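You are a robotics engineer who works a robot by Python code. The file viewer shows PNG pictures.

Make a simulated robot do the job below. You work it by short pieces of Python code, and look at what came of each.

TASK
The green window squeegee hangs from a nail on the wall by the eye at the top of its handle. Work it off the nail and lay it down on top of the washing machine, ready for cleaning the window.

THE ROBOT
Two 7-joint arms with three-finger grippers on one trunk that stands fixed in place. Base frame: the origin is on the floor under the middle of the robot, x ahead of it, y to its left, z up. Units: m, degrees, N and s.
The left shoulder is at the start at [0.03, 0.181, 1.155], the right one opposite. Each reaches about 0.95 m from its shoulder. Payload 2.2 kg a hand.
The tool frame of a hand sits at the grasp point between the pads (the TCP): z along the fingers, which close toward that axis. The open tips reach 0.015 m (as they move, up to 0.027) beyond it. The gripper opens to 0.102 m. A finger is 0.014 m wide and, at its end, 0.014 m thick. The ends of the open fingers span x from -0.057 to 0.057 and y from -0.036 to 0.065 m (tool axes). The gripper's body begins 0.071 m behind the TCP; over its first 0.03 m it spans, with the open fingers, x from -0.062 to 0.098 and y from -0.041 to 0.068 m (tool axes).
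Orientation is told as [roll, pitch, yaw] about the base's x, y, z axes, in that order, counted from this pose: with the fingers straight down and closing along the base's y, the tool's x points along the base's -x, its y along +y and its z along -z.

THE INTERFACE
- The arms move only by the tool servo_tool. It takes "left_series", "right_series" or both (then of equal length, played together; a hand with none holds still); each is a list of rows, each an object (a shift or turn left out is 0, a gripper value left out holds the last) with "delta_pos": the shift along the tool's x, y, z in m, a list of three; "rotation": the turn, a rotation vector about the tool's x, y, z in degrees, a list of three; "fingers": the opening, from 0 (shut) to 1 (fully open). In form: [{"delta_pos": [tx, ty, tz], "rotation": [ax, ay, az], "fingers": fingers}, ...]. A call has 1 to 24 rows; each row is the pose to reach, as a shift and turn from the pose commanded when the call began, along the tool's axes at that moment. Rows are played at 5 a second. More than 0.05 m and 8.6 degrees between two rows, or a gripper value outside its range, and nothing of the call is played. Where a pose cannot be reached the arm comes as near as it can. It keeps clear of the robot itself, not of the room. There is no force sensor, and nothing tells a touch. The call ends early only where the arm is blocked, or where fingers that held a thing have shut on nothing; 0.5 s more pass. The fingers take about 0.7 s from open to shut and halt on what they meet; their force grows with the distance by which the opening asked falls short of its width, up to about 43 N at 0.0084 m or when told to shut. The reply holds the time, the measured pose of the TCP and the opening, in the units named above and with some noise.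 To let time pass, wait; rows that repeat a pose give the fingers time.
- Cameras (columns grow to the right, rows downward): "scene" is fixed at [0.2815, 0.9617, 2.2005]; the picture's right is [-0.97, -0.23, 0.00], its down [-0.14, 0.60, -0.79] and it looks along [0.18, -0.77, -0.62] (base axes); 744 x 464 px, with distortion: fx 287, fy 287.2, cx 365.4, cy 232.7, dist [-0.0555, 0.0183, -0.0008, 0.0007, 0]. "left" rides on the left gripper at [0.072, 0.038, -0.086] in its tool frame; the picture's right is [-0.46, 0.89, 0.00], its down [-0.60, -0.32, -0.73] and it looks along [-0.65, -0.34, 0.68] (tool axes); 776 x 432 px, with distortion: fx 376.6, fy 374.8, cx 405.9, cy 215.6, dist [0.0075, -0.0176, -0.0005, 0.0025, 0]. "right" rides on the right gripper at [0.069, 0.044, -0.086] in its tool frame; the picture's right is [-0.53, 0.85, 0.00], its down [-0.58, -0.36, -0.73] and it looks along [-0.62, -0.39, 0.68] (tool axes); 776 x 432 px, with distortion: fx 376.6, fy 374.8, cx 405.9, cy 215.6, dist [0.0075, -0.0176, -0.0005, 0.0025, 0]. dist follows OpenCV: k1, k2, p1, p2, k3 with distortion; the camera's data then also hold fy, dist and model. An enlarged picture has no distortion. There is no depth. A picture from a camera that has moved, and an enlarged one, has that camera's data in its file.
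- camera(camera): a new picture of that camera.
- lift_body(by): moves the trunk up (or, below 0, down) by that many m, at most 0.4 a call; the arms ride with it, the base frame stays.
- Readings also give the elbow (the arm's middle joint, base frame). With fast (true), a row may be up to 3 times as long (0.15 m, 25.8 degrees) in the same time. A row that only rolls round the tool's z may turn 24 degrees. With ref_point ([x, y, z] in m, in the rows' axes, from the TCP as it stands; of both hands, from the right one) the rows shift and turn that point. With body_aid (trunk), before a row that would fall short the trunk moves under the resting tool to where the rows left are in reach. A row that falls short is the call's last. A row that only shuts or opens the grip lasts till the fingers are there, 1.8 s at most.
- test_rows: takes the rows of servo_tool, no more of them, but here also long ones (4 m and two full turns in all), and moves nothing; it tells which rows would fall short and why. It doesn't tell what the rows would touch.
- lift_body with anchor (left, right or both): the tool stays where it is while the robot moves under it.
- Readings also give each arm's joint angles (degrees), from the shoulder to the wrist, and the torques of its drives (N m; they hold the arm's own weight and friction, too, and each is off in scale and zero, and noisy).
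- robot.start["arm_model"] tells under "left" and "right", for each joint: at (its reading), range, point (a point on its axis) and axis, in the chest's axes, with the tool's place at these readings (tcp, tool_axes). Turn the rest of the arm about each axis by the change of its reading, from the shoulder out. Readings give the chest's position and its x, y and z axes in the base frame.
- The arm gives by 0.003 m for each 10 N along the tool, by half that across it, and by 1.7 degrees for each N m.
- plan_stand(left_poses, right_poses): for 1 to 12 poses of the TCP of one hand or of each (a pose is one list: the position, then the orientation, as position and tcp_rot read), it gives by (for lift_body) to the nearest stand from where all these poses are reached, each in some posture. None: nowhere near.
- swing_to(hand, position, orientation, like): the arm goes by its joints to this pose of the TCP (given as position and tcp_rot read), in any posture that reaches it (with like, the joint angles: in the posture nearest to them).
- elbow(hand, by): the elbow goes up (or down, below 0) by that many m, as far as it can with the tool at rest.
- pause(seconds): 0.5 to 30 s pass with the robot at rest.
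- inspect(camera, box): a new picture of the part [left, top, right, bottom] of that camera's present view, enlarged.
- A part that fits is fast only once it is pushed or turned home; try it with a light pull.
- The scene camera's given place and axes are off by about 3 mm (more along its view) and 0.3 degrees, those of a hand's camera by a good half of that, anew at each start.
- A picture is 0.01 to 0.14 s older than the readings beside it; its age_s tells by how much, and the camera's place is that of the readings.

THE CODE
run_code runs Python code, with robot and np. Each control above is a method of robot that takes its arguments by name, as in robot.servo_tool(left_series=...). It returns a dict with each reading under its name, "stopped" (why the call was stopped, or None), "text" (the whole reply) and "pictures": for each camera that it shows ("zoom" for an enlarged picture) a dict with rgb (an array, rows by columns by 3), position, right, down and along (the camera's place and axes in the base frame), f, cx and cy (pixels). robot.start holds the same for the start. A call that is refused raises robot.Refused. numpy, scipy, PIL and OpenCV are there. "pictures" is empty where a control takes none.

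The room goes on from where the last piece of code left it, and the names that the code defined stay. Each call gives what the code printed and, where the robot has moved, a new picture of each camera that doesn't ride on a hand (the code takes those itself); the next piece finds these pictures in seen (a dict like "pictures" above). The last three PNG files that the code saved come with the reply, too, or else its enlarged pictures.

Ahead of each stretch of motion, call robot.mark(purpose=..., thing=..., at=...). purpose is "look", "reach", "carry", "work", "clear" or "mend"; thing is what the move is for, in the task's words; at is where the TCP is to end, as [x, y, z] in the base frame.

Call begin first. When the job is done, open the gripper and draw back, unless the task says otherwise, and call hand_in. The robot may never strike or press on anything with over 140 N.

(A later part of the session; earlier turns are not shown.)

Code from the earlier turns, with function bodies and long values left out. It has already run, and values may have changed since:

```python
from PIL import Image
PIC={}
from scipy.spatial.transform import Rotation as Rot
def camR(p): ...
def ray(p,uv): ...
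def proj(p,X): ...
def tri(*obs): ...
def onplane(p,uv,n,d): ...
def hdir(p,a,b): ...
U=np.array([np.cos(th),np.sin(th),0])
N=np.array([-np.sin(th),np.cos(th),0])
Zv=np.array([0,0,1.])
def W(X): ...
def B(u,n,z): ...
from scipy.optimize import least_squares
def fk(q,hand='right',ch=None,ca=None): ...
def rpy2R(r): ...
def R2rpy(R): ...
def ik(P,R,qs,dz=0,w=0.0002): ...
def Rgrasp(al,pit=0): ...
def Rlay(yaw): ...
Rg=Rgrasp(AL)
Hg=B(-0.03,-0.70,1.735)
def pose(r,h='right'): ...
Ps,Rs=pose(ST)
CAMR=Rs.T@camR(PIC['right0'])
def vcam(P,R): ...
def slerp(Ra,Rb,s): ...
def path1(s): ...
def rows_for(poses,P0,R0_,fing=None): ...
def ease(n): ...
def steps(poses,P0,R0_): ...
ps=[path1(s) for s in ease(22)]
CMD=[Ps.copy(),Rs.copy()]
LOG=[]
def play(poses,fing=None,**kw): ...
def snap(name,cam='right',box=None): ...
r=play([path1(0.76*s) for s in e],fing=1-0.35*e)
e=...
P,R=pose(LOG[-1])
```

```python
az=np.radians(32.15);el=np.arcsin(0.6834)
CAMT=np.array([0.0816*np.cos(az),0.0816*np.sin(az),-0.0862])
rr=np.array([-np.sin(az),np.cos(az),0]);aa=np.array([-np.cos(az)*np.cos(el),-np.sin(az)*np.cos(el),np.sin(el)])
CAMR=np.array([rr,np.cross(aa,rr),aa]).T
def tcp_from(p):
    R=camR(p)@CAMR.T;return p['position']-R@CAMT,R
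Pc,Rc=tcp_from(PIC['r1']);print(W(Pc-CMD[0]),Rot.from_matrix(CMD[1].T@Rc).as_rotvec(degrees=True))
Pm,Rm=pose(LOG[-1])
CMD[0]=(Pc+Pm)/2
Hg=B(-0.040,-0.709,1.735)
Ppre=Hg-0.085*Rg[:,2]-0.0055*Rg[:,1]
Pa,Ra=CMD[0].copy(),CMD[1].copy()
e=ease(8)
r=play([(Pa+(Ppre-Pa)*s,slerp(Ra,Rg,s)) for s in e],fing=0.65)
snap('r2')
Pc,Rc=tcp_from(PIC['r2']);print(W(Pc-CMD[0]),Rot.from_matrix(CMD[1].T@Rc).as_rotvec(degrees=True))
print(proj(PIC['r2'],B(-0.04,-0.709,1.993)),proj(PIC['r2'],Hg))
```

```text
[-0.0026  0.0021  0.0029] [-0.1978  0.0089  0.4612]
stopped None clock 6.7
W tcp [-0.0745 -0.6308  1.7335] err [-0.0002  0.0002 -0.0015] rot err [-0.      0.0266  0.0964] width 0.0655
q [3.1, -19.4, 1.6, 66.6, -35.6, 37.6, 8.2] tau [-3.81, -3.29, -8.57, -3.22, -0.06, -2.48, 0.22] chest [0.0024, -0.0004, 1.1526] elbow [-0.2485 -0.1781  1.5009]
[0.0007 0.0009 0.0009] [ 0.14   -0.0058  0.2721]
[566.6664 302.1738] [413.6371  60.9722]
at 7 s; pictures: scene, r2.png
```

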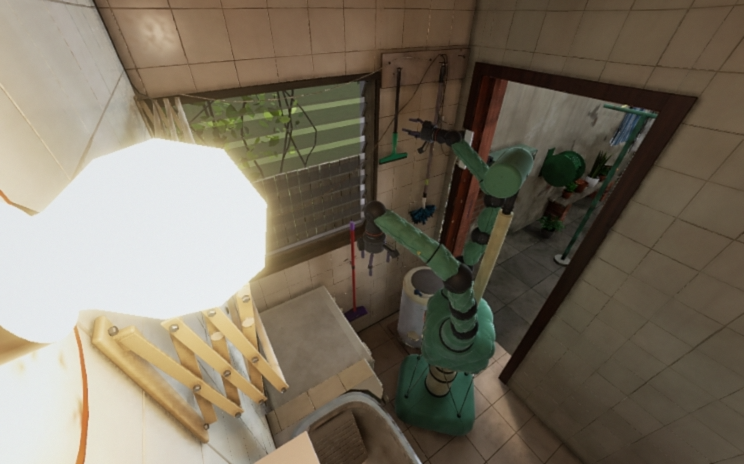

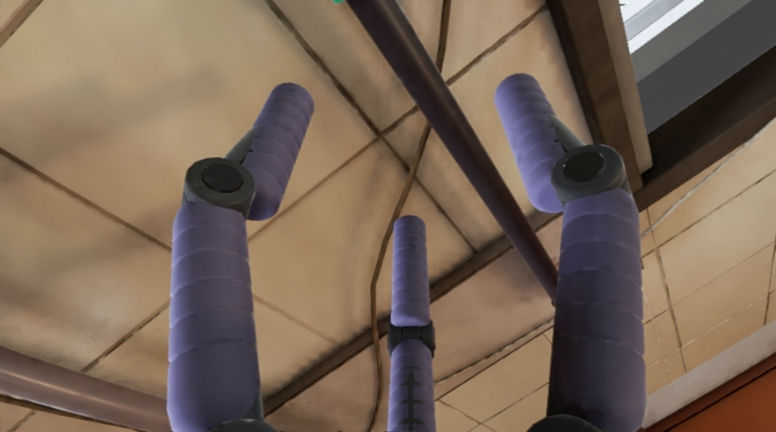

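```python
snap('r2a',box=[320,0,600,170]);snap('r2b',box=[400,150,640,320]);snap('s2',cam='scene',box=[380,100,440,150])
for n in ['r2a','r2b','s2']: print({k:v for k,v in PIC[n].items() if k!='rgb'})
```

```text
{'position': array([ 0.3304, -0.4242,  1.667 ]), 'right': array([0.3652, 0.761 , 0.5361]), 'down': array([-0.8168, -0.0144,  0.5768]), 'along': array([ 0.4467, -0.6486,  0.6163]), 'f': 960.1, 'cx': 251.5, 'cy': 552.2, 'age_s': 0.015}
{'position': array([ 0.3304, -0.4242,  1.667 ]), 'right': array([0.3652, 0.761 , 0.5361]), 'down': array([-0.8168, -0.0144,  0.5768]), 'along': array([ 0.4467, -0.6486,  0.6163]), 'f': 961.6, 'cx': 98.0, 'cy': 168.1, 'age_s': 0.015}
{'position': array([0.2815, 0.9617, 2.2005]), 'right': array([-0.974 , -0.2267,  0.    ]), 'down': array([-0.1395,  0.5996, -0.7881]), 'along': array([ 0.1786, -0.7675, -0.6156]), 'f': 2578.3, 'cx': -33.2, 'cy': 1206.8, 'age_s': 0.08}
at 7 s; pictures: r2a.png, r2b.png, s2.png
```

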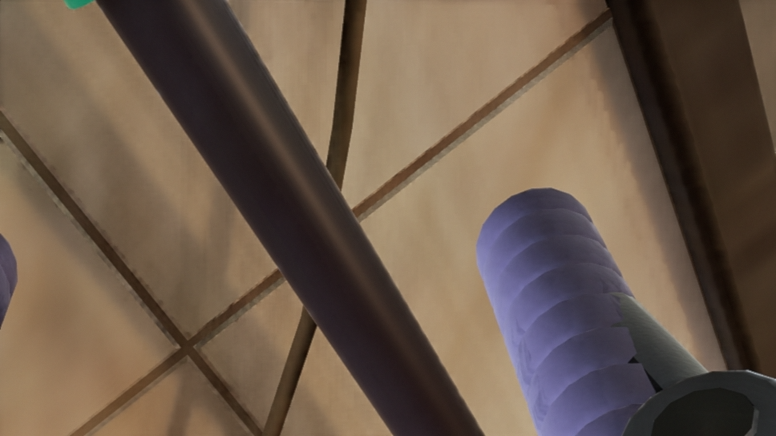

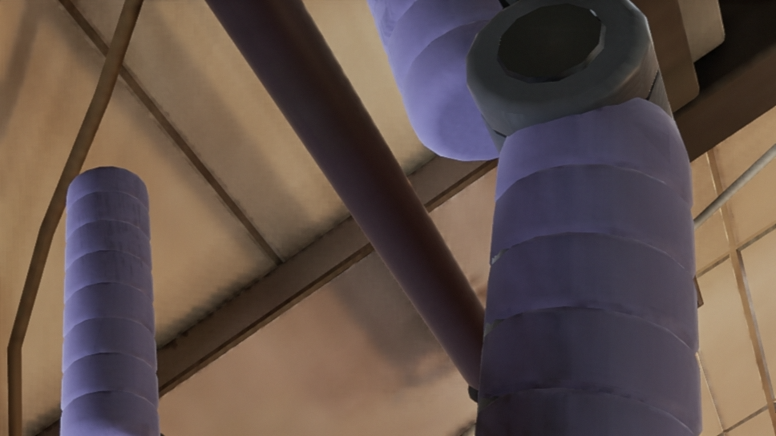

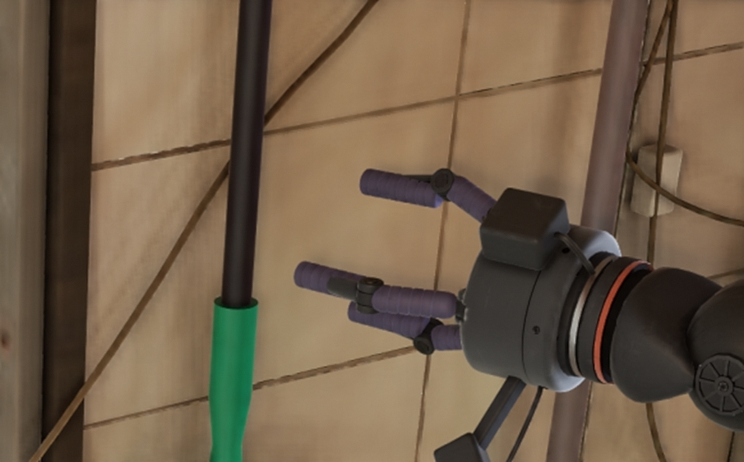

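```python
from scipy.ndimage import map_coordinates,gaussian_filter
def edgepts(n,a,b,k=15,hw=5):
    im=gaussian_filter(PIC[n]['rgb'].astype(float).mean(2),0.8);a=np.array(a,float);b=np.array(b,float)
    d=(b-a)/np.linalg.norm(b-a);nn=np.array([-d[1],d[0]]);out=[];offs=[]
    ts=np.linspace(0.03,0.97,k)
    for t in ts:
        c=a+(b-a)*t;s=np.arange(-hw,hw+.01,0.1);pp=c+s[:,None]*nn
        v=map_coordinates(im,[pp[:,1],pp[:,0]],order=3,mode='nearest');g=np.abs(np.gradient(v));offs.append(s[g.argmax()])
    offs=np.array(offs);f=least_squares(lambda x:x[0]+x[1]*ts-offs,[0,0],loss='soft_l1',f_scale=0.3).x
    return [a+f[0]*nn,b+(f[0]+f[1])*nn]
E={'r2a':[((97,2),(393,434)),((227,1),(484,434))],'r2b':[((206,1),(466,381)),((303,1),(483,305))],'r1a':[((324,233),(430,395)),((379,199),(444,305))],'s2':[((240,2),(222,296)),((273,2),(251,296))],'za':[((328,272),(317,458)),((383,272),(372,458))]}
EP={n:[edgepts(n,*l) for l in E[n]] for n in E}
def fitcyl(names,fixv=False):
    def f(x):
        c=B(x[0],x[1],1.735);d=B(x[2],x[3],1);d/=np.linalg.norm(d);res=[]
        for n in names:
            for l in EP[n]:
                for uv in l:
                    o,v=ray(PIC[n],uv);m=np.cross(v,d);m/=np.linalg.norm(m);res.append((abs((c-o)@m)-x[4])*(1 if n[0]=='r' else 0.3))
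        if fixv: res+= [x[2],x[3]]
        return np.array(res)*1000
    s=least_squares(f,[-0.04,-0.709,0,0,0.009],x_scale=0.001);return s.x,np.abs(s.fun).max()
print(fitcyl(['r2a','r2b','r1a']),fitcyl(['r2a','r2b','r1a'],True),fitcyl(list(E)),fitcyl(list(E),True),sep='\n')
Pc,Rc=tcp_from(PIC['r2'])
for nm,ang,a,b in [('thumb',90,(519,90),(298,274)),('low',-30,(291,98),(352,311)),('up',210,(409,225),(364,181))]:
    X,e=tri(('r2',a),('s2',b));print(nm,Rc.T@(X-Pc),e)
    rad=0.0655/2+0.007
    for zt in [0.022,0.026]:
        T=Pc+Rc@np.array([rad*np.cos(np.radians(ang)),rad*np.sin(np.radians(ang)),zt]);print('  ',zt,proj(PIC['r2'],T),proj(PIC['s2'],T))
# cord
for uv in [(355,5),(336,165),(306,325),(275,430)]:
    for d in [-0.73,-0.74,-0.75]:
        X=onplane('r2a',uv,N,d);print(uv,W(X),proj(PIC['s2'],X))
print('tile',[ (W(t[0]),t[1]) for t in [tri(('r2a',(187,347)),('r1a',(355,392)))]])
```

```text
(array([-0.041 , -0.713 ,  0.0011, -0.007 ,  0.0088]), np.float64(0.11858797573188577))
(array([-0.041 , -0.7128,  0.    ,  0.    ,  0.0088]), np.float64(0.15179404394252521))
(array([-0.041 , -0.7126, -0.0002,  0.0043,  0.0088]), np.float64(0.17780368586561324))
(array([-0.041 , -0.7122, -0.    ,  0.    ,  0.0088]), np.float64(0.2132643326542994))
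thumb [0.0021 0.0425 0.0223] [0.0013, 0.0013]
   0.022 [513.6867  95.6528] [303.3971 267.1338]
   0.026 [511.2578  89.2831] [297.2481 265.6365]
low [ 0.038  -0.0182  0.0214] [0.0015, 0.0015]
   0.022 [295.771  103.3957] [355.3223 301.9984]
   0.026 [298.2285  96.9697] [349.3453 300.5133]
up [-0.0331 -0.0189  0.0219] [0.0012, 0.0012]
   0.022 [409.3564 224.6422] [367.1615 177.1966]
   0.026 [409.2988 217.8693] [360.9921 175.8396]
(355, 5) [-0.0088 -0.73    1.7305] [175.8945 237.4329]
(355, 5) [-0.0061 -0.74    1.7337] [162.2529 227.6783]
(355, 5) [-0.0034 -0.75    1.737 ] [148.6782 217.9714]
(336, 165) [-0.027  -0.73    1.7534] [204.1507 191.0991]
(336, 165) [-0.0252 -0.74    1.7578] [191.8209 179.0416]
(336, 165) [-0.0235 -0.75    1.7622] [179.5461 167.038 ]
(306, 325) [-0.0508 -0.73    1.779 ] [241.0617 137.7567]
(306, 325) [-0.0503 -0.74    1.7847] [230.4843 123.0381]
(306, 325) [-0.0497 -0.75    1.7904] [219.95   108.3793]
(275, 430) [-0.0713 -0.73    1.7966] [272.3614  99.7668]
(275, 430) [-0.0717 -0.74    1.8032] [263.299   83.1604]
(275, 430) [-0.0722 -0.75    1.8098] [254.272   66.6188]
tile [(array([-0.0766, -0.7487,  1.7737]), [0.0005, 0.0005])]
at 7 s; pictures: none, as the robot has not moved
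```

```python
Hg=B(-0.041,-0.7125,1.730)
Pg=Hg-0.0178*Rg[:,2]-0.0055*Rg[:,1]
Pc,Rc=tcp_from(PIC['r2']);CMD[0]=CMD[0]+0.5*(Pc-CMD[0])
robot.mark(purpose='reach',thing='green window squeegee',at=Pg.tolist())
Pa=CMD[0].copy();e=ease(7)
poses=[(Pa+(Pg-Pa)*s,Rg) for s in e]+[(Pg,Rg)]*3
r=play(poses,fing=list(0.65-0.15*e)+[0.38,0.28,0.0])
snap('r3');snap('s3',cam='scene',box=[380,100,440,150]);snap('s3n',cam='scene',box=[380,55,420,85])
Pc,Rc=tcp_from(PIC['r3']);print(W(Pc-CMD[0]),Rot.from_matrix(CMD[1].T@Rc).as_rotvec(degrees=True))
```

```text
stopped None clock 9.8
W tcp [-0.0518 -0.6986  1.7275] err [ 0.0004 -0.001  -0.0025] rot err [-0.      0.0861  0.1805] width 0.0231
q [10.8, -9.3, 0.5, 58.4, -24.0, 34.0, 0.2] tau [-4.9, -8.88, -11.98, -3.49, 0.08, -2.48, 0.2] chest [0.0028, -0.0005, 1.1526] elbow [-0.2078 -0.2253  1.5083]
[ 0.0011  0.0004 -0.0011] [ 0.0346 -0.0245  0.2061]
at 10 s; pictures: scene, r3.png, s3.png, s3n.png
```

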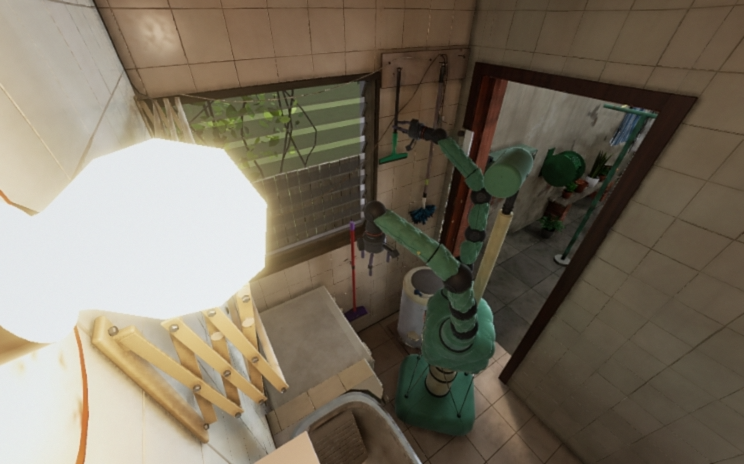

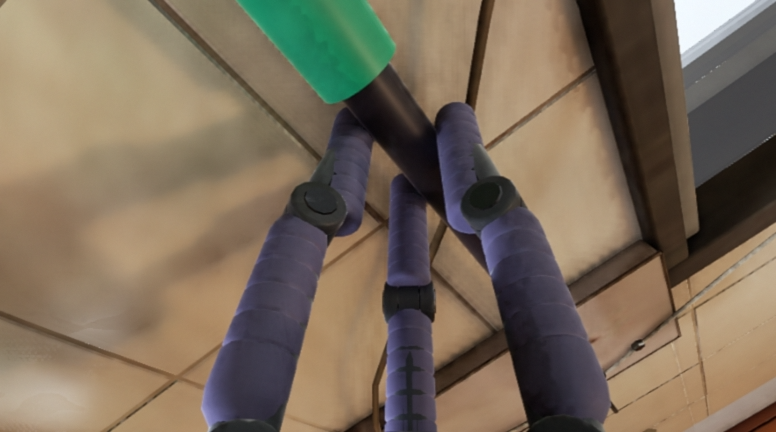

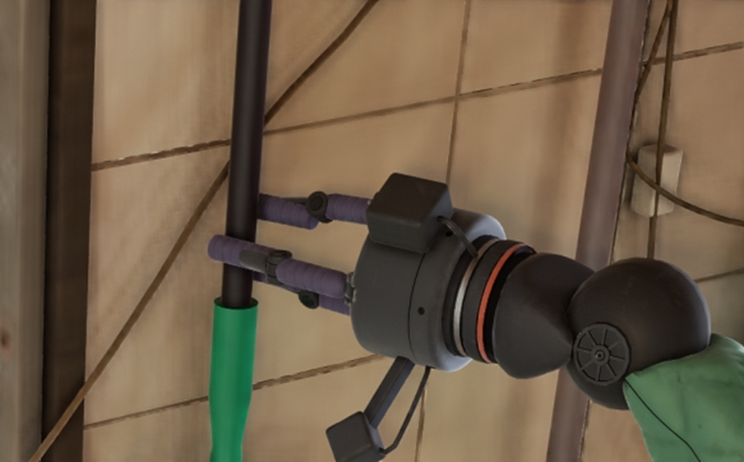

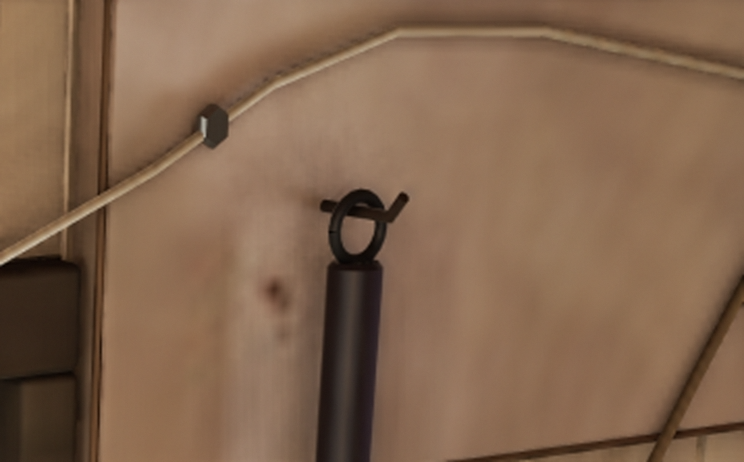

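```python
robot.mark(purpose='work',thing='green window squeegee, off the nail',at=(Pg+B(0,0.05,0.017)).tolist())
way=[(0.0003,0.002),(0.002,0.0045),(0.006,0.006),(0.011,0.0066),(0.015,0.0072)]
r=play([(Pg+B(0,a,b),Rg) for a,b in way])
snap('s4n',cam='scene',box=[380,55,420,85]);snap('r4')
```

```text
stopped None clock 12.2
W tcp [-0.0514 -0.6833  1.7363] err [ 0.0009 -0.0007 -0.0009] rot err [-0.      0.0766  0.0643] width 0.0231
q [7.9, -10.5, 0.3, 58.7, -28.1, 36.0, 2.8] tau [-4.05, -9.07, -11.33, -3.54, 0.03, -2.95, 0.26] chest [0.0028, -0.0006, 1.1526] elbow [-0.2123 -0.2225  1.5094]
at 12 s; pictures: scene, s4n.png, r4.png
```

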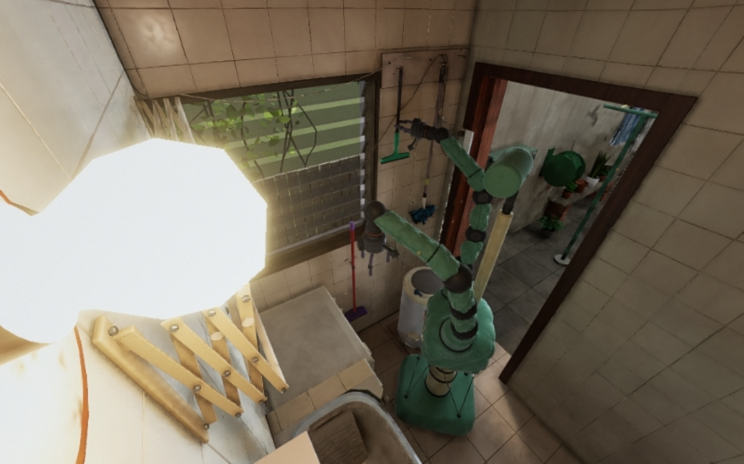

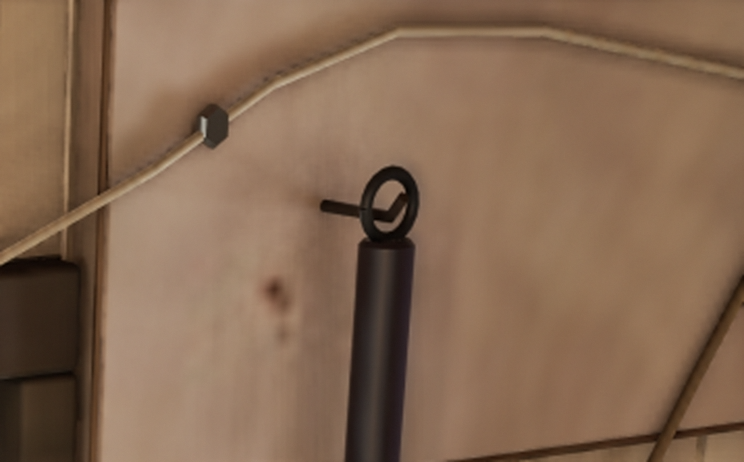

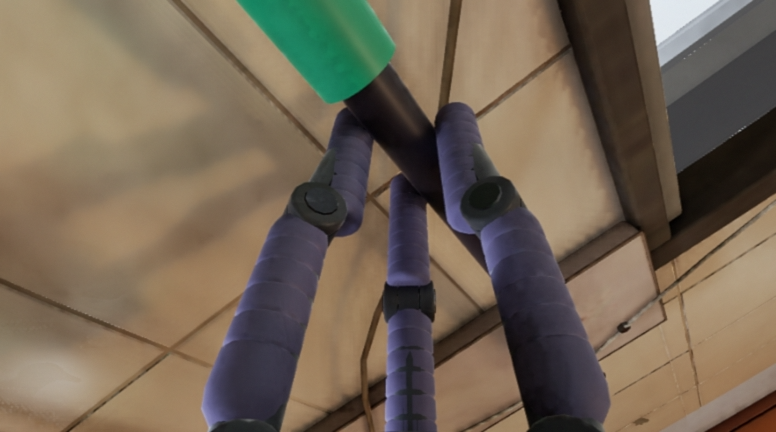

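```python
way=[(0.018,0.008),(0.023,0.0102),(0.030,0.012),(0.040,0.0128),(0.050,0.013)]
robot.mark(purpose='work',thing='green window squeegee, off the nail',at=(Pg+B(0,0.05,0.013)).tolist())
r=play([(Pg+B(0,a,b),Rg) for a,b in way])
snap('s5n',cam='scene',box=[380,55,420,85]);snap('r5');snap('l5',cam='left',box=[330,0,720,230])
```

```text
stopped None clock 13.7
W tcp [-0.0516 -0.6492  1.7425] err [ 0.0006 -0.0015 -0.0005] rot err [-0.      0.2566  0.1554] width 0.0231
q [0.8, -14.9, 1.3, 62.1, -38.5, 38.9, 10.0] tau [-4.04, -6.15, -10.05, -2.89, -0.07, -2.88, 0.21] chest [0.0027, -0.0005, 1.1526] elbow [-0.2346 -0.2034  1.5031]
at 14 s; pictures: scene, s5n.png, r5.png, l5.png
```

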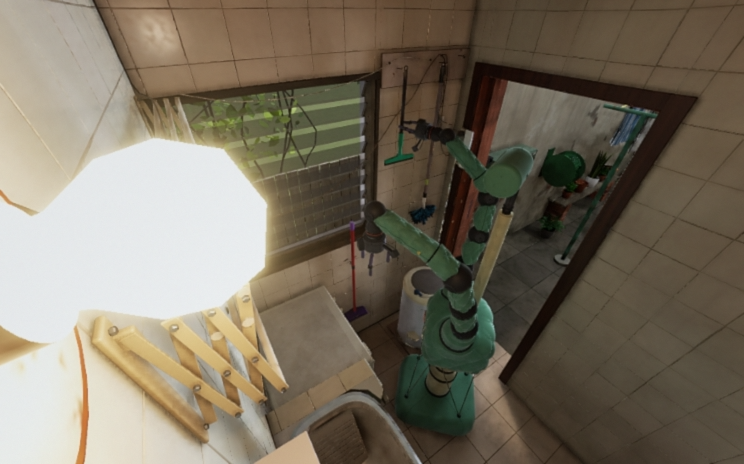

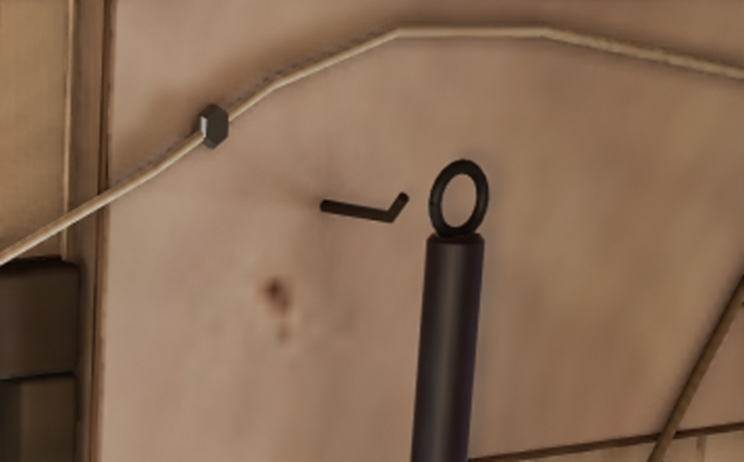

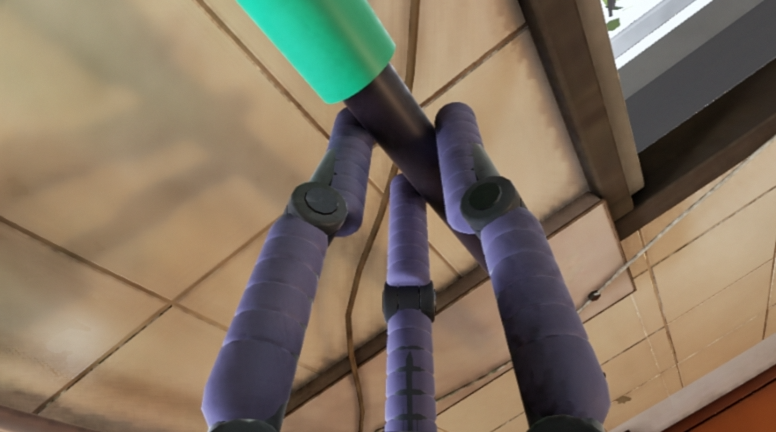

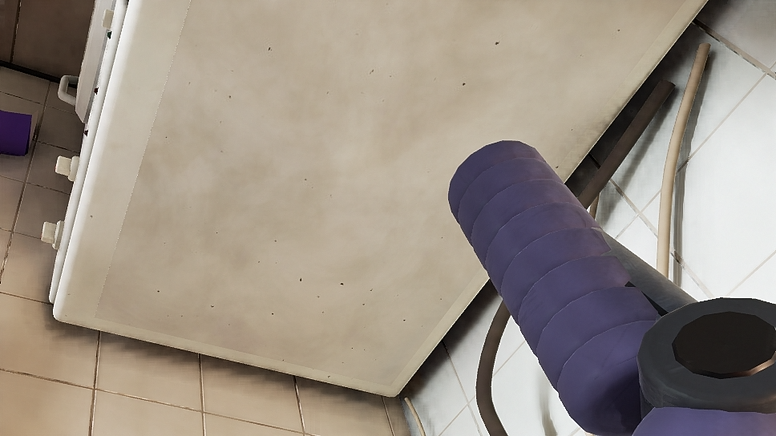

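```python
HT=Rg.T@(Hg-Pg)   # handle axis point in the tool frame
SQ={'eye':Rg.T@(Hg+B(0,0,0.272)-Pg),'hL':Rg.T@(Hg+B(0.093,0,-0.196)-Pg),'hR':Rg.T@(Hg+B(-0.093,0,-0.196)-Pg)}
Rp=Rlay(0)@Rg
Hp=B(0.63,-0.39,0.80)
Pa=CMD[0].copy()
Pov=Hp+B(0,0,0.05)-Rp@HT
c1=Pa+B(0.06,0.26,-0.07);c2=Pov+B(-0.06,0.0,0.42)
def bez(t): return (1-t)**3*Pa+3*t*(1-t)**2*c1+3*t*t*(1-t)*c2+t**3*Pov
tt=np.linspace(0,1,1001);pp=np.array([bez(t) for t in tt]);LL=np.r_[0,np.cumsum(np.linalg.norm(np.diff(pp,axis=0),axis=1))];print(LL[-1])
def sm(x): x=np.clip(x,0,1);return x*x*(3-2*x)
def path2(l):
    s=l/LL[-1];return bez(np.interp(l,LL,tt)),slerp(Rg,Rp,sm(s/0.97))
q=np.array(LOG[-1]['right_joint angles'])
for l in np.linspace(0,LL[-1],16):
    P,R=path2(l);q,e,_=ik(P,R,q);_,_,pts=fk(q)
    print(round(l,2),W(P).round(2),'eye',W(P+R@SQ['eye']).round(2),'hL',W(P+R@SQ['hL']).round(2),'wr',W(pts[5]).round(2),'elb',W(pts[3]).round(2),np.round(q),round(e,4))
v=np.array([0.008,0.02,0.033,0.043]+[0.049]*16+[0.043,0.033,0.02,0.008]);L1=np.cumsum(v);print(L1[-1])
ps=[path2(l) for l in L1];print(steps(ps,*CMD))
print(robot.test_rows(right_series=rows_for(ps,*CMD))['text'])
ps2=[path2(l) for l in np.linspace(0.1,LL[-1],20)]+[(Hp-B(0,0,0.015)-Rp@HT,Rp)]
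print(robot.test_rows(right_series=rows_for(ps2,*CMD))['text'])
snap('s5w',cam='scene',box=[255,280,375,400])
```

```text
1.2044323792984684
0.0 [-0.05 -0.65  1.74] eye [-0.04 -0.66  2.01] hL [ 0.05 -0.66  1.55] wr [-0.13 -0.43  1.74] elb [-0.23 -0.2   1.5 ] [  1. -15.   1.  62. -38.  39.  10.] 0.0
0.08 [-0.02 -0.58  1.71] eye [-0.01 -0.6   1.99] hL [ 0.08 -0.59  1.52] wr [-0.1  -0.36  1.72] elb [-0.28 -0.19  1.48] [-19. -26.   8.  74. -67.  48.  33.] 0.0
0.16 [ 0.02 -0.53  1.67] eye [ 0.04 -0.57  1.94] hL [ 0.13 -0.53  1.48] wr [-0.05 -0.31  1.69] elb [-0.3  -0.22  1.46] [-35. -30.  14.  81. -81.  62.  47.] 0.0
0.24 [ 0.08 -0.49  1.63] eye [ 0.09 -0.55  1.89] hL [ 0.18 -0.47  1.43] wr [ 0.   -0.28  1.66] elb [-0.28 -0.23  1.46] [-43. -30.  18.  85. -84.  71.  58.] 0.0
0.32 [ 0.14 -0.47  1.58] eye [ 0.15 -0.56  1.83] hL [ 0.24 -0.42  1.39] wr [ 0.06 -0.26  1.64] elb [-0.25 -0.24  1.47] [-46. -26.  22.  86. -81.  76.  68.] 0.0
0.4 [ 0.19 -0.44  1.52] eye [ 0.2  -0.57  1.77] hL [ 0.3  -0.38  1.34] wr [ 0.11 -0.25  1.61] elb [-0.21 -0.24  1.49] [-46. -21.  25.  85. -75.  77.  75.] 0.0
0.48 [ 0.25 -0.43  1.47] eye [ 0.26 -0.59  1.69] hL [ 0.35 -0.33  1.3 ] wr [ 0.17 -0.25  1.59] elb [-0.16 -0.24  1.49] [-45. -15.  27.  83. -68.  75.  82.] 0.0
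0.56 [ 0.3  -0.42  1.41] eye [ 0.32 -0.61  1.6 ] hL [ 0.41 -0.3   1.26] wr [ 0.23 -0.26  1.56] elb [-0.12 -0.24  1.5 ] [-42.  -8.  29.  79. -61.  72.  86.] 0.0
0.64 [ 0.36 -0.41  1.35] eye [ 0.37 -0.63  1.51] hL [ 0.46 -0.26  1.22] wr [ 0.28 -0.28  1.52] elb [-0.07 -0.25  1.49] [-39.  -0.  30.  75. -53.  67.  88.] 0.0
0.72 [ 0.41 -0.4   1.29] eye [ 0.42 -0.65  1.41] hL [ 0.51 -0.24  1.18] wr [ 0.33 -0.3   1.48] elb [-0.01 -0.26  1.48] [-36.   8.  30.  70. -45.  62.  88.] 0.0
0.8 [ 0.46 -0.4   1.23] eye [ 0.47 -0.66  1.31] hL [ 0.56 -0.22  1.14] wr [ 0.38 -0.32  1.43] elb [ 0.04 -0.27  1.46] [-33.  17.  30.  65. -37.  58.  87.] 0.0
0.88 [ 0.5  -0.39  1.16] eye [ 0.51 -0.66  1.21] hL [ 0.61 -0.21  1.1 ] wr [ 0.42 -0.34  1.37] elb [ 0.09 -0.28  1.42] [-30.  27.  29.  59. -30.  54.  84.] 0.0
0.96 [ 0.54 -0.39  1.09] eye [ 0.55 -0.66  1.11] hL [ 0.65 -0.2   1.05] wr [ 0.46 -0.36  1.3 ] elb [ 0.13 -0.29  1.38] [-27.  38.  28.  53. -23.  51.  81.] 0.0
1.04 [ 0.58 -0.39  1.02] eye [ 0.59 -0.66  1.02] hL [ 0.68 -0.2   0.99] wr [ 0.5  -0.38  1.23] elb [ 0.17 -0.3   1.33] [-25.  50.  25.  46. -18.  49.  78.] 0.0
1.12 [ 0.6  -0.39  0.94] eye [ 0.61 -0.66  0.93] hL [ 0.71 -0.19  0.93] wr [ 0.52 -0.39  1.16] elb [ 0.2  -0.31  1.26] [-23.  62.  22.  39. -15.  47.  75.] 0.0
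1.2 [ 0.62 -0.39  0.86] eye [ 0.63 -0.66  0.85] hL [ 0.72 -0.19  0.85] wr [ 0.54 -0.39  1.08] elb [ 0.23 -0.3   1.2 ] [-21.  75.  18.  31. -15.  45.  73.] 0.0
0.9920000000000003
(np.float64(0.048998112555205545), np.float64(5.655194858241795))
every row is in reach
every row is in reach
at 14 s; pictures: scene, s5w.png
```

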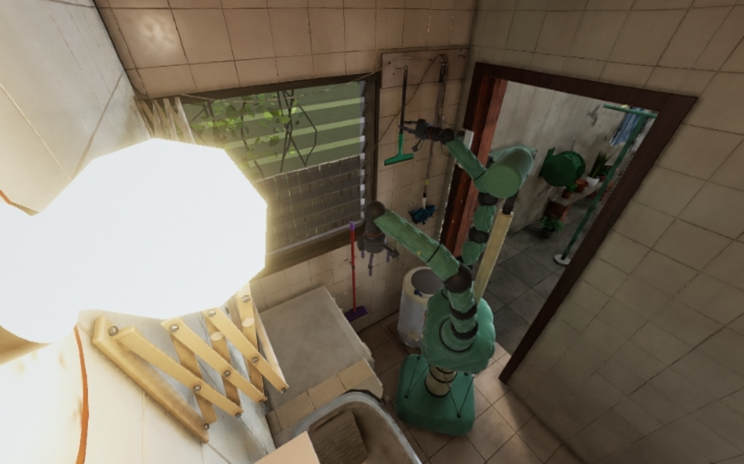

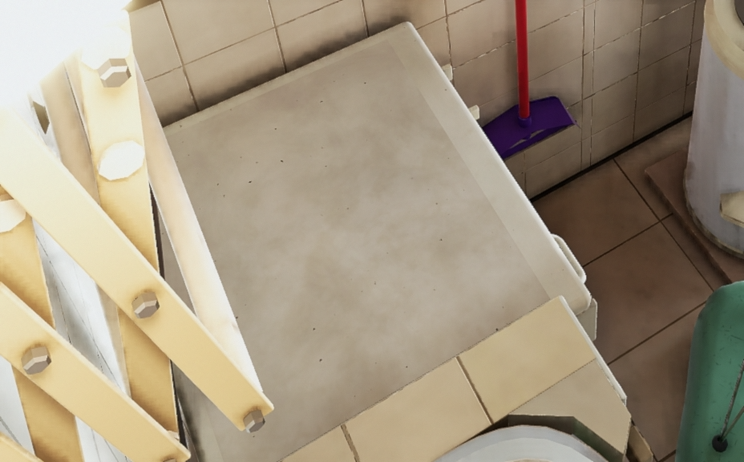

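```python
for uv in [(487,10),(450,105)]:
    for d in [-0.70,-0.715,-0.73]:
        X=onplane('r1',uv,N,d);print(uv,W(X),proj(PIC['ze'],X))
for a,b in [((301,280),(281,161)),((342,283),(250,182)),((497,43),(320,360)),((463,84),(314,329)),((373,71),(374,283)),((404,320),(217,170))]:
    X,e=tri(('l5',a),('s5w',b));print(W(X),e)
c1=Pa+B(0.04,0.20,-0.13);c2=Pov+B(-0.10,0.0,0.36)
pp=np.array([bez(t) for t in tt]);LL=np.r_[0,np.cumsum(np.linalg.norm(np.diff(pp,axis=0),axis=1))];print(LL[-1])
q=np.array(LOG[-1]['right_joint angles'])
Pl,Rl,ptl=fk(LOG[-1]['left_joint angles'],'left')
def seg(pts): return np.vstack([np.linspace(pts[i],pts[i+1],10) for i in range(len(pts)-1)])
LS=seg(list(ptl[3:])+[Pl])
for l in np.linspace(0,LL[-1],16):
    P,R=path2(l);q,e,_=ik(P,R,q);_,_,pts=fk(q)
    RS=seg(list(pts[3:])+[P,P+R@SQ['hL'],P+R@SQ['hR']])
    print(round(l,2),W(P).round(2),'eye',W(P+R@SQ['eye']).round(2),'hL',W(P+R@SQ['hL']).round(2),np.round(q),'left',np.linalg.norm(RS[:,None]-LS[None],axis=2).min().round(3))
L1=np.cumsum(v)
ps=[path2(l) for l in L1];print(steps(ps,*CMD),W(ps[-1][0]))
print(robot.test_rows(right_series=rows_for(ps,*CMD))['text'])
```

```text
(487, 10) [ 0.1175 -0.7     1.5828] [247.9965  41.9099]
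(487, 10) [ 0.1245 -0.715   1.5827] [236.8545  38.9841]
(487, 10) [ 0.1316 -0.73    1.5825] [225.8203  36.0865]
(450, 105) [ 0.0717 -0.7     1.624 ] [279.6216   2.5801]
(450, 105) [ 0.0759 -0.715   1.6263] [270.1757  -2.5327]
(450, 105) [ 0.0802 -0.73    1.6287] [260.8166  -7.5985]
[ 0.7409 -0.56    0.7941] [0.0004, 0.0004]
[ 0.7929 -0.5488  0.794 ] [0.0007, 0.0007]
[ 0.7997 -0.2452  0.7926] [0.0009, 0.0009]
[ 0.7917 -0.2889  0.7919] [0.0005, 0.0005]
[ 0.6975 -0.3055  0.7932] [0.001, 0.001]
[ 0.8321 -0.5122  0.898 ] [0.0028, 0.0028]
1.171329765134133
0.0 [-0.05 -0.65  1.74] eye [-0.04 -0.66  2.01] hL [ 0.05 -0.66  1.55] [  1. -15.   1.  62. -38.  39.  10.] left 0.592
0.08 [-0.03 -0.59  1.7 ] eye [-0.01 -0.61  1.97] hL [ 0.08 -0.6   1.5 ] [-13. -28.  10.  77. -63.  42.  32.] left 0.558
0.16 [ 0.02 -0.55  1.65] eye [ 0.03 -0.59  1.91] hL [ 0.12 -0.55  1.45] [-26. -34.  16.  85. -78.  53.  48.] left 0.491
0.23 [ 0.06 -0.52  1.59] eye [ 0.08 -0.58  1.86] hL [ 0.17 -0.5   1.4 ] [-34. -35.  21.  90. -82.  62.  59.] left 0.424
0.31 [ 0.12 -0.49  1.54] eye [ 0.13 -0.59  1.8 ] hL [ 0.22 -0.45  1.35] [-38. -33.  25.  92. -80.  68.  69.] left 0.364
0.39 [ 0.17 -0.47  1.49] eye [ 0.18 -0.6   1.73] hL [ 0.27 -0.4   1.3 ] [-40. -28.  28.  92. -76.  70.  77.] left 0.315
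0.47 [ 0.22 -0.45  1.43] eye [ 0.23 -0.62  1.65] hL [ 0.33 -0.36  1.26] [-39. -22.  31.  90. -69.  69.  83.] left 0.282
0.55 [ 0.27 -0.44  1.38] eye [ 0.29 -0.63  1.57] hL [ 0.38 -0.32  1.22] [-38. -15.  33.  86. -62.  66.  87.] left 0.262
0.62 [ 0.33 -0.43  1.32] eye [ 0.34 -0.65  1.48] hL [ 0.43 -0.28  1.19] [-35.  -7.  34.  82. -55.  62.  89.] left 0.222
0.7 [ 0.38 -0.42  1.26] eye [ 0.39 -0.66  1.38] hL [ 0.48 -0.25  1.15] [-33.   1.  34.  77. -47.  57.  90.] left 0.195
0.78 [ 0.43 -0.41  1.2 ] eye [ 0.44 -0.67  1.28] hL [ 0.53 -0.23  1.12] [-30.  11.  34.  71. -39.  53.  88.] left 0.186
0.86 [ 0.47 -0.4   1.14] eye [ 0.49 -0.67  1.19] hL [ 0.58 -0.22  1.08] [-28.  22.  33.  65. -31.  49.  85.] left 0.205
0.94 [ 0.52 -0.4   1.08] eye [ 0.53 -0.67  1.1 ] hL [ 0.62 -0.2   1.04] [-25.  34.  31.  58. -24.  47.  81.] left 0.231
1.02 [ 0.56 -0.39  1.01] eye [ 0.57 -0.67  1.01] hL [ 0.66 -0.2   0.98] [-24.  46.  28.  50. -19.  45.  78.] left 0.256
1.09 [ 0.59 -0.39  0.94] eye [ 0.6  -0.66  0.93] hL [ 0.7  -0.19  0.92] [-22.  60.  24.  41. -15.  45.  75.] left 0.284
1.17 [ 0.62 -0.39  0.86] eye [ 0.63 -0.66  0.85] hL [ 0.72 -0.19  0.85] [-21.  76.  18.  31. -15.  45.  73.] left 0.325
(np.float64(0.048999119056589185), np.float64(5.81844514754051)) [ 0.5472 -0.3942  1.0287]
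every row is in reach
at 14 s; pictures: scene
```

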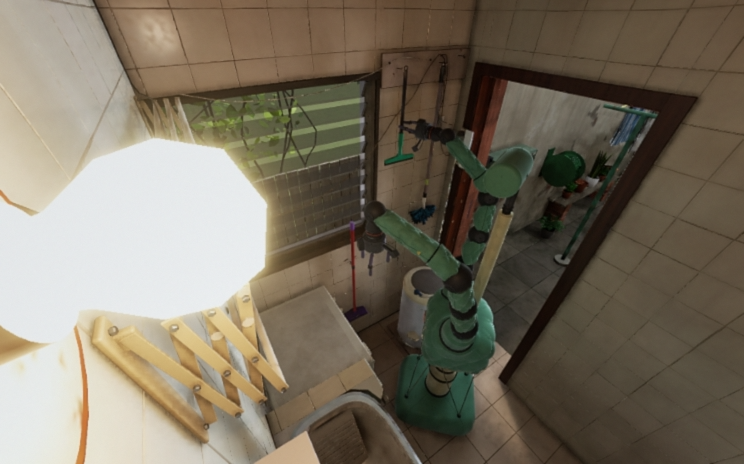

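```python
c2=Pov+B(-0.10,0.025,0.35)
pp=np.array([bez(t) for t in tt]);LL=np.r_[0,np.cumsum(np.linalg.norm(np.diff(pp,axis=0),axis=1))]
ps=[path2(l) for l in L1];print(steps(ps,*CMD),min(W(P+R@SQ['eye'])[1] for P,R in ps))
robot.mark(purpose='carry',thing='green window squeegee, to the top of the washing machine',at=(B(0.63,-0.39,0.808)-Rp@HT).tolist())
r=play(ps)
snap('r6');snap('l6',cam='left');snap('s6w',cam='scene',box=[255,260,395,400])
```

```text
(np.float64(0.04899895856231712), np.float64(5.8054622029879885)) -0.660190255840026
stopped None clock 20.1
W tcp [ 0.5471 -0.3869  1.0313] err [ 0.0027 -0.0007  0.001 ] rot err [ 0.0072 -0.1297  0.0589] width 0.0231
q [-25.1, 40.7, 30.0, 53.6, -21.0, 45.2, 80.4] tau [-9.84, -27.07, -22.89, -4.61, 0.2, -0.82, 0.15] chest [0.0031, -0.0003, 1.1531] elbow [ 0.1431 -0.3003  1.3549]
at 20 s; pictures: scene, r6.png, l6.png, s6w.png
```

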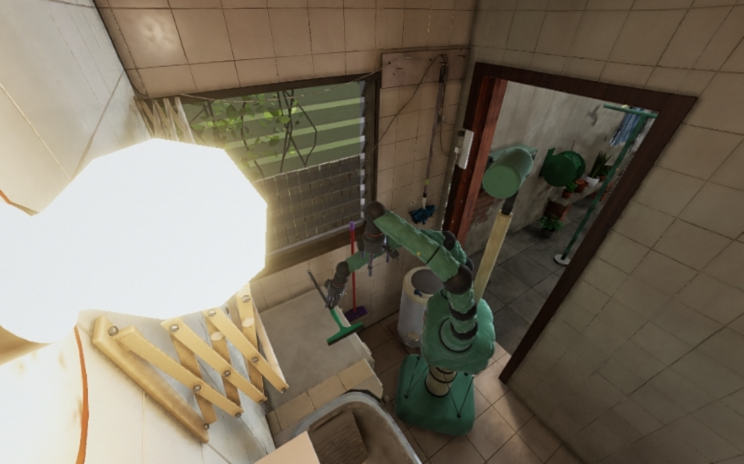

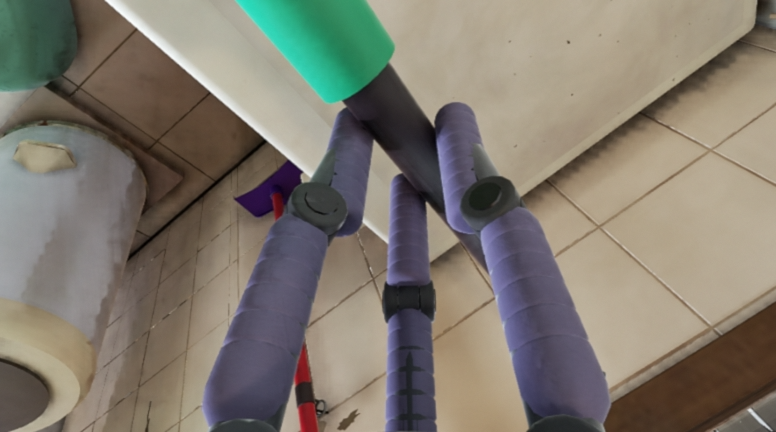

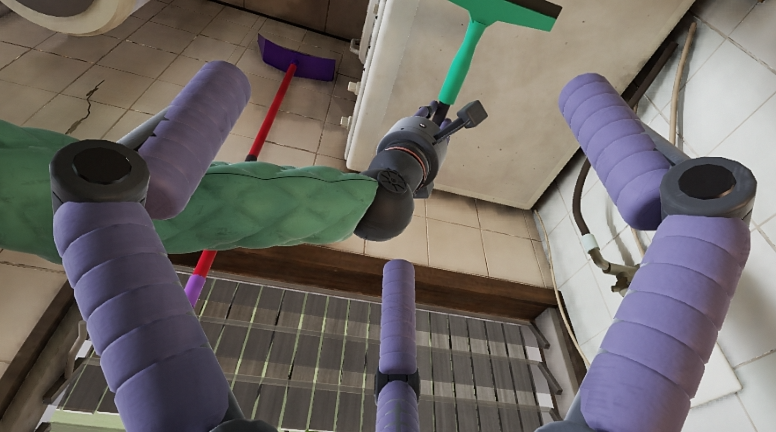

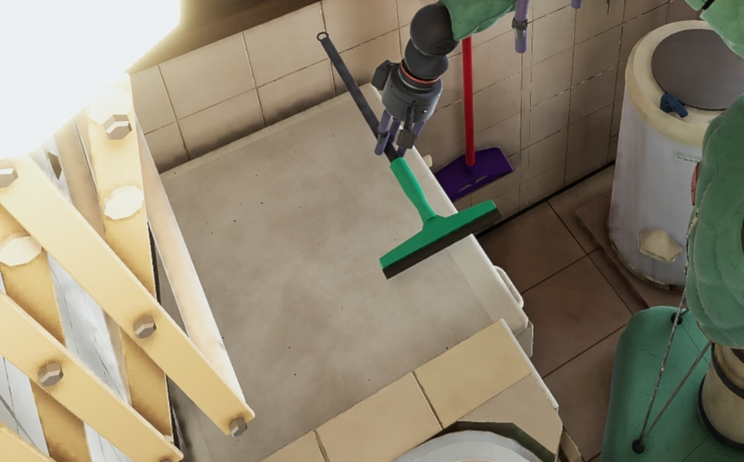

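```python
snap('r6a',box=[440,0,720,150])
sp=[(301,280),(342,283),(404,320),(211,306),(273,313),(158,291),(316,294),(275,269)]
for a in sp:
    X=onplane('l5',a,Zv,0.793);print(a,W(X),proj(PIC['r6a'],X),proj(PIC['r6'],X))
Pc,Rc=tcp_from(PIC['r6']);print(W(Pc-CMD[0]),Rot.from_matrix(CMD[1].T@Rc).as_rotvec(degrees=True))
for k in SQ: print(k,proj(PIC['s6w'],Pc+Rc@SQ[k]),proj(PIC['l6'],Pc+Rc@SQ[k]))
```

```text
(301, 280) [ 0.7413 -0.5602  0.793 ] [356.41   138.0927] [569.7594  45.1455]
(342, 283) [ 0.7931 -0.5486  0.793 ] [473.9743  14.9263] [612.3798   0.8921]
(404, 320) [ 0.9014 -0.578   0.793 ] [ 747.3979 -112.2785] [708.9025 -42.4078]
(211, 306) [ 0.6471 -0.634   0.793 ] [207.1838 425.7192] [515.1581 149.3486]
(273, 313) [ 0.7295 -0.6201  0.793 ] [364.1041 279.4986] [572.5237  96.3063]
(158, 291) [ 0.5736 -0.6318  0.793 ] [ 65.4177 526.1563] [463.4784 185.7337]
(316, 294) [ 0.7695 -0.5745  0.793 ] [429.1068 120.6251] [596.2264  38.8537]
(275, 269) [ 0.7028 -0.5548  0.793 ] [264.6315 193.7179] [536.2711  65.3017]
[0.0027 0.0009 0.001 ] [ 0.1398 -0.3557  0.1559]
eye [320.1054  33.2388] [390.1308 235.6995]
hL [387.9144 280.9608] [565.1458   4.7419]
hR [501.7132 220.4565] [427.7166 -48.9964]
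at 20 s; pictures: r6a.png
```

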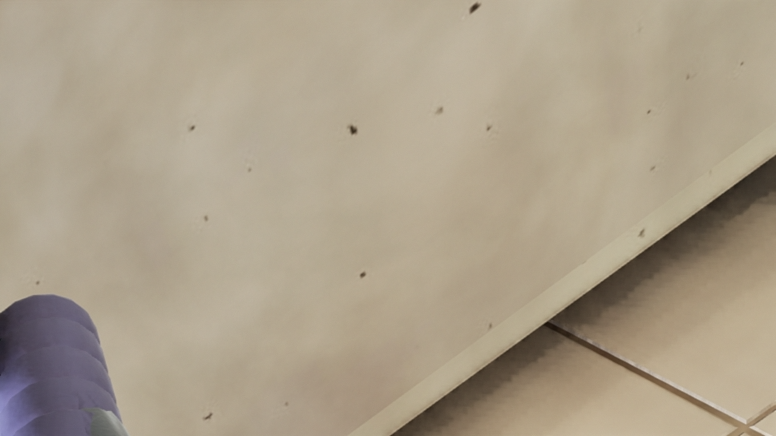

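```python
SP=[]
for a,b in [((301,280),(353,129)),((342,283),(475,8)),((211,306),(208,416)),((273,313),(363,274))]:
    X,e=tri(('l5',a),('r6a',b));print(W(X),e);SP.append(X)
zt=np.mean([X[2] for X in SP]);print(zt)
assert abs(zt-0.793)<0.01
CMD[0]=CMD[0]+B(0.002,0,0.001)
Hp=B(0.63,-0.385,0.835)
Pend=Hp-Rp@HT;P1,R1=CMD[0].copy(),CMD[1].copy()
cc=Pend+B(-0.02,0,0.10)
e=ease(9)
ps=[((1-s)**2*P1+2*s*(1-s)*cc+s*s*Pend,slerp(R1,Rp,min(1,s*1.4))) for s in e];print(steps(ps,*CMD))
r=play(ps)
snap('r7');snap('l7',cam='left',box=[330,0,720,230]);snap('s7w',cam='scene',box=[255,280,375,400])
Pc,Rc=tcp_from(PIC['r7']);print(W(Pc-CMD[0]),Rot.from_matrix(CMD[1].T@Rc).as_rotvec(degrees=True))
print(proj(PIC['r7'],np.array(SP)))
```

```text
[ 0.7522 -0.5733  0.771 ] [0.0012, 0.0012]
[ 0.7931 -0.5471  0.7937] [0.0011, 0.0011]
[ 0.6543 -0.6493  0.7725] [0.0005, 0.0005]
[ 0.7352 -0.6284  0.7812] [0.0006, 0.0006]
0.779611420995489
Traceback (most recent call last):
  File "code21", line 5, in <module>
    assert abs(zt-0.793)<0.01
           ^^^^^^^^^^^^^^^^^^
AssertionError
at 20 s; pictures: none, as the robot has not moved
```

```python
for a,b,c in [((301,280),(353,129),(281,161)),((342,283),(475,8),(250,182)),((211,306),(208,416),(320,102)),((273,313),(363,274),(276,129))]:
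    va,vb,vc=ray(PIC['l5'],a)[1],ray(PIC['r6a'],b)[1],ray(PIC['s5w'],c)[1]
    print('angles',np.degrees(np.arccos([va@vb,vb@vc,va@vc])))
    X,e=tri(('s5w',c),('r6a',b));print(W(X),e)
    X,e=tri(('l5',a),('s5w',c),('r6a',b));print(W(X),e)
```

```text
angles [ 5.0973 28.2511 25.7627]
[ 0.7411 -0.5579  0.7939] [0.0021, 0.0021]
[ 0.7411 -0.5589  0.7934] [0.0009, 0.0017, 0.0026]
angles [ 7.0348 32.7863 27.1928]
[ 0.7931 -0.547   0.7951] [0.0016, 0.0016]
[ 0.793  -0.5475  0.7944] [0.0006, 0.0015, 0.0017]
angles [ 8.6052 19.1173 21.9902]
[ 0.6499 -0.635   0.7896] [0.0015, 0.0015]
[ 0.6497 -0.6377  0.7869] [0.0009, 0.0012, 0.0021]
angles [ 7.2155 25.9075 24.4948]
[ 0.7284 -0.6168  0.7959] [0.0017, 0.0017]
[ 0.7285 -0.6176  0.7954] [0.0006, 0.0014, 0.002]
at 20 s; pictures: none, as the robot has not moved
```

```python
SP=[onplane('r6a',b,Zv,0.793) for b in [(353,129),(475,8),(208,416),(363,274),(192,128),(206,218),(37,283)]]
CMD[0]=CMD[0]+B(0.002,0,0.001)
Hp=B(0.63,-0.385,0.835)
Pend=Hp-Rp@HT;P1,R1=CMD[0].copy(),CMD[1].copy()
cc=Pend+B(-0.02,0,0.10)
e=ease(9)
ps=[((1-s)**2*P1+2*s*(1-s)*cc+s*s*Pend,slerp(R1,Rp,min(1,s*1.4))) for s in e];print(steps(ps,*CMD))
r=play(ps)
snap('r7');snap('l7',cam='left',box=[330,0,720,230]);snap('s7w',cam='scene',box=[255,280,375,400])
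Pc,Rc=tcp_from(PIC['r7']);print(W(Pc-CMD[0]),Rot.from_matrix(CMD[1].T@Rc).as_rotvec(degrees=True))
print(proj(PIC['r7'],np.array(SP)))
```

```text
(np.float64(0.03391778260935145), np.float64(0.996331924649685))
stopped None clock 22.4
W tcp [ 0.6207 -0.3863  0.85  ] err [ 0.002  -0.0013  0.0002] rot err [-0.2999 -0.1283  0.0594] width 0.0231
q [-20.9, 75.2, 19.6, 31.4, -15.0, 42.9, 73.9] tau [-11.45, -32.32, -22.53, -4.27, 0.24, -0.99, 0.22] chest [0.0035, 0.0, 1.1531] elbow [ 0.2235 -0.2997  1.1927]
[0.0015 0.0003 0.0011] [-0.2528 -0.1581  0.2078]
[[659.9412 196.0833]
 [730.4315 137.4433]
 [572.471  316.9827]
 [656.6505 252.5679]
 [574.6403 207.1061]
 [578.6716 242.5535]
 [486.5926 281.0648]]
at 22 s; pictures: scene, r7.png, l7.png, s7w.png
```

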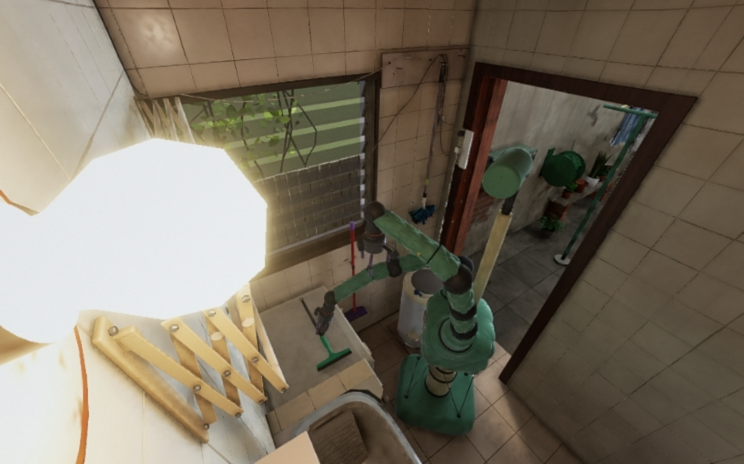

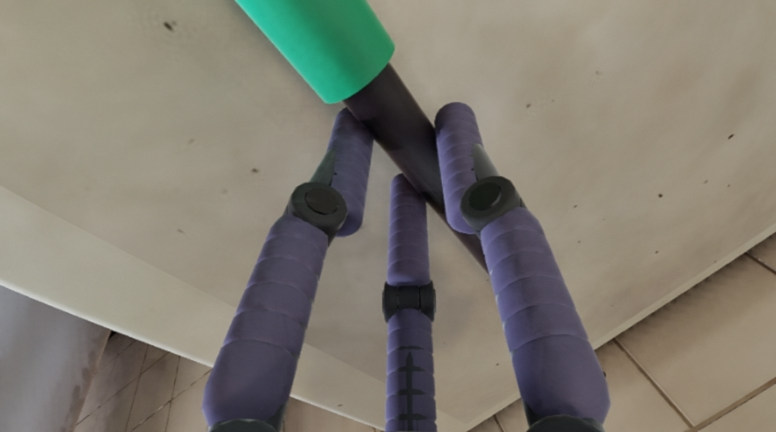

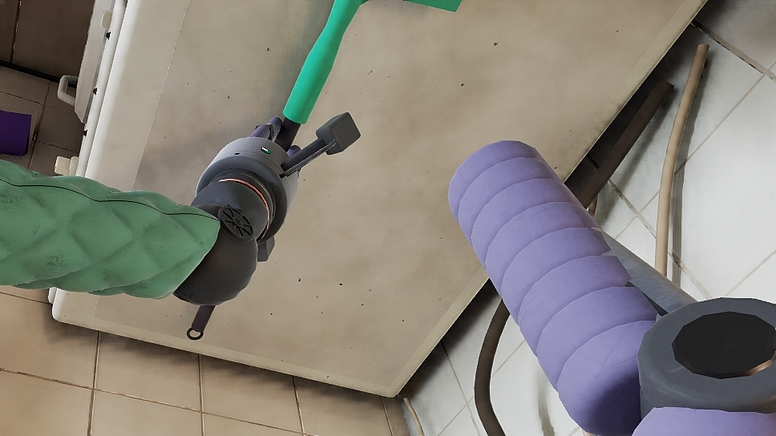

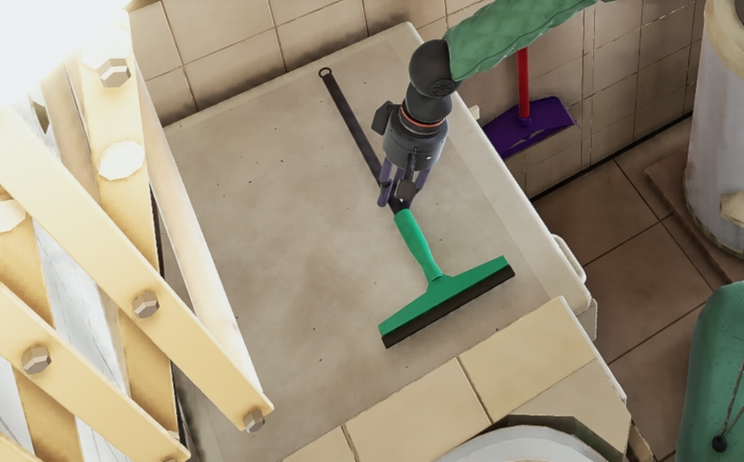

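```python
zs=[]
for b,c in [((353,129),(660,196)),((475,8),(730.5,136)),((363,274),(657,252.5)),((192,128),(575,206.5))]:
    X,e=tri(('r6a',b),('r7',c));print(W(X),e);zs.append(X[2])
zt=float(np.mean(zs));print(zt)
assert abs(zt-0.793)<0.004
zt=(zt+0.793)/2
Pm,Rm=pose(LOG[-1]);CMD[0]=(Pc+Pm)/2
Rp2=Rot.from_rotvec(-U*np.radians(3.0)).as_matrix()@Rp
Pd=Pend.copy();Pd[2]=zt+0.0315
print({k:W(Pd+Rp2@SQ[k]) for k in SQ})
assert (Rp2@SQ['hL'])[2]<(Rp2@SQ['eye'])[2]
robot.mark(purpose='carry',thing='green window squeegee, to the top of the washing machine',at=Pd.tolist())
P1=CMD[0].copy()
r=play([(P1+(Pd-P1)*s,slerp(Rp,Rp2,min(1,1.2*s))) for s in [0.15,0.42,0.68,0.86,0.96,1.0]])
snap('r8');snap('l8',cam='left',box=[380,0,620,180]);snap('s8w',cam='scene',box=[275,290,375,385])
Pc,Rc=tcp_from(PIC['r8']);print(W(Pc-CMD[0]),Rot.from_matrix(CMD[1].T@Rc).as_rotvec(degrees=True))
```

```text
[ 0.741  -0.556   0.7929] [0.0, 0.0]
[ 0.7954 -0.5477  0.7914] [0.0003, 0.0003]
[ 0.7298 -0.6172  0.7931] [0.0001, 0.0001]
[ 0.6872 -0.5138  0.7924] [0.0002, 0.0002]
0.7924461358821908
{'eye': array([ 0.63  , -0.6574,  0.8236]), 'hL': array([ 0.723 , -0.19  ,  0.7991]), 'hR': array([ 0.537 , -0.19  ,  0.7991])}
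stopped None clock 23.9
W tcp [ 0.6184 -0.3862  0.8251] err [-0.0003 -0.0012  0.0009] rot err [-0.2     0.4695  0.1718] width 0.0231
q [-20.8, 77.0, 20.6, 30.7, -19.0, 40.4, 76.4] tau [-11.27, -30.77, -21.42, -4.07, 0.22, -0.71, 0.06] chest [0.0034, -0.0002, 1.1531] elbow [ 0.2244 -0.2965  1.1778]
[-0.0006  0.0008  0.0007] [-0.1476  0.505   0.4046]
at 24 s; pictures: scene, r8.png, l8.png, s8w.png
```

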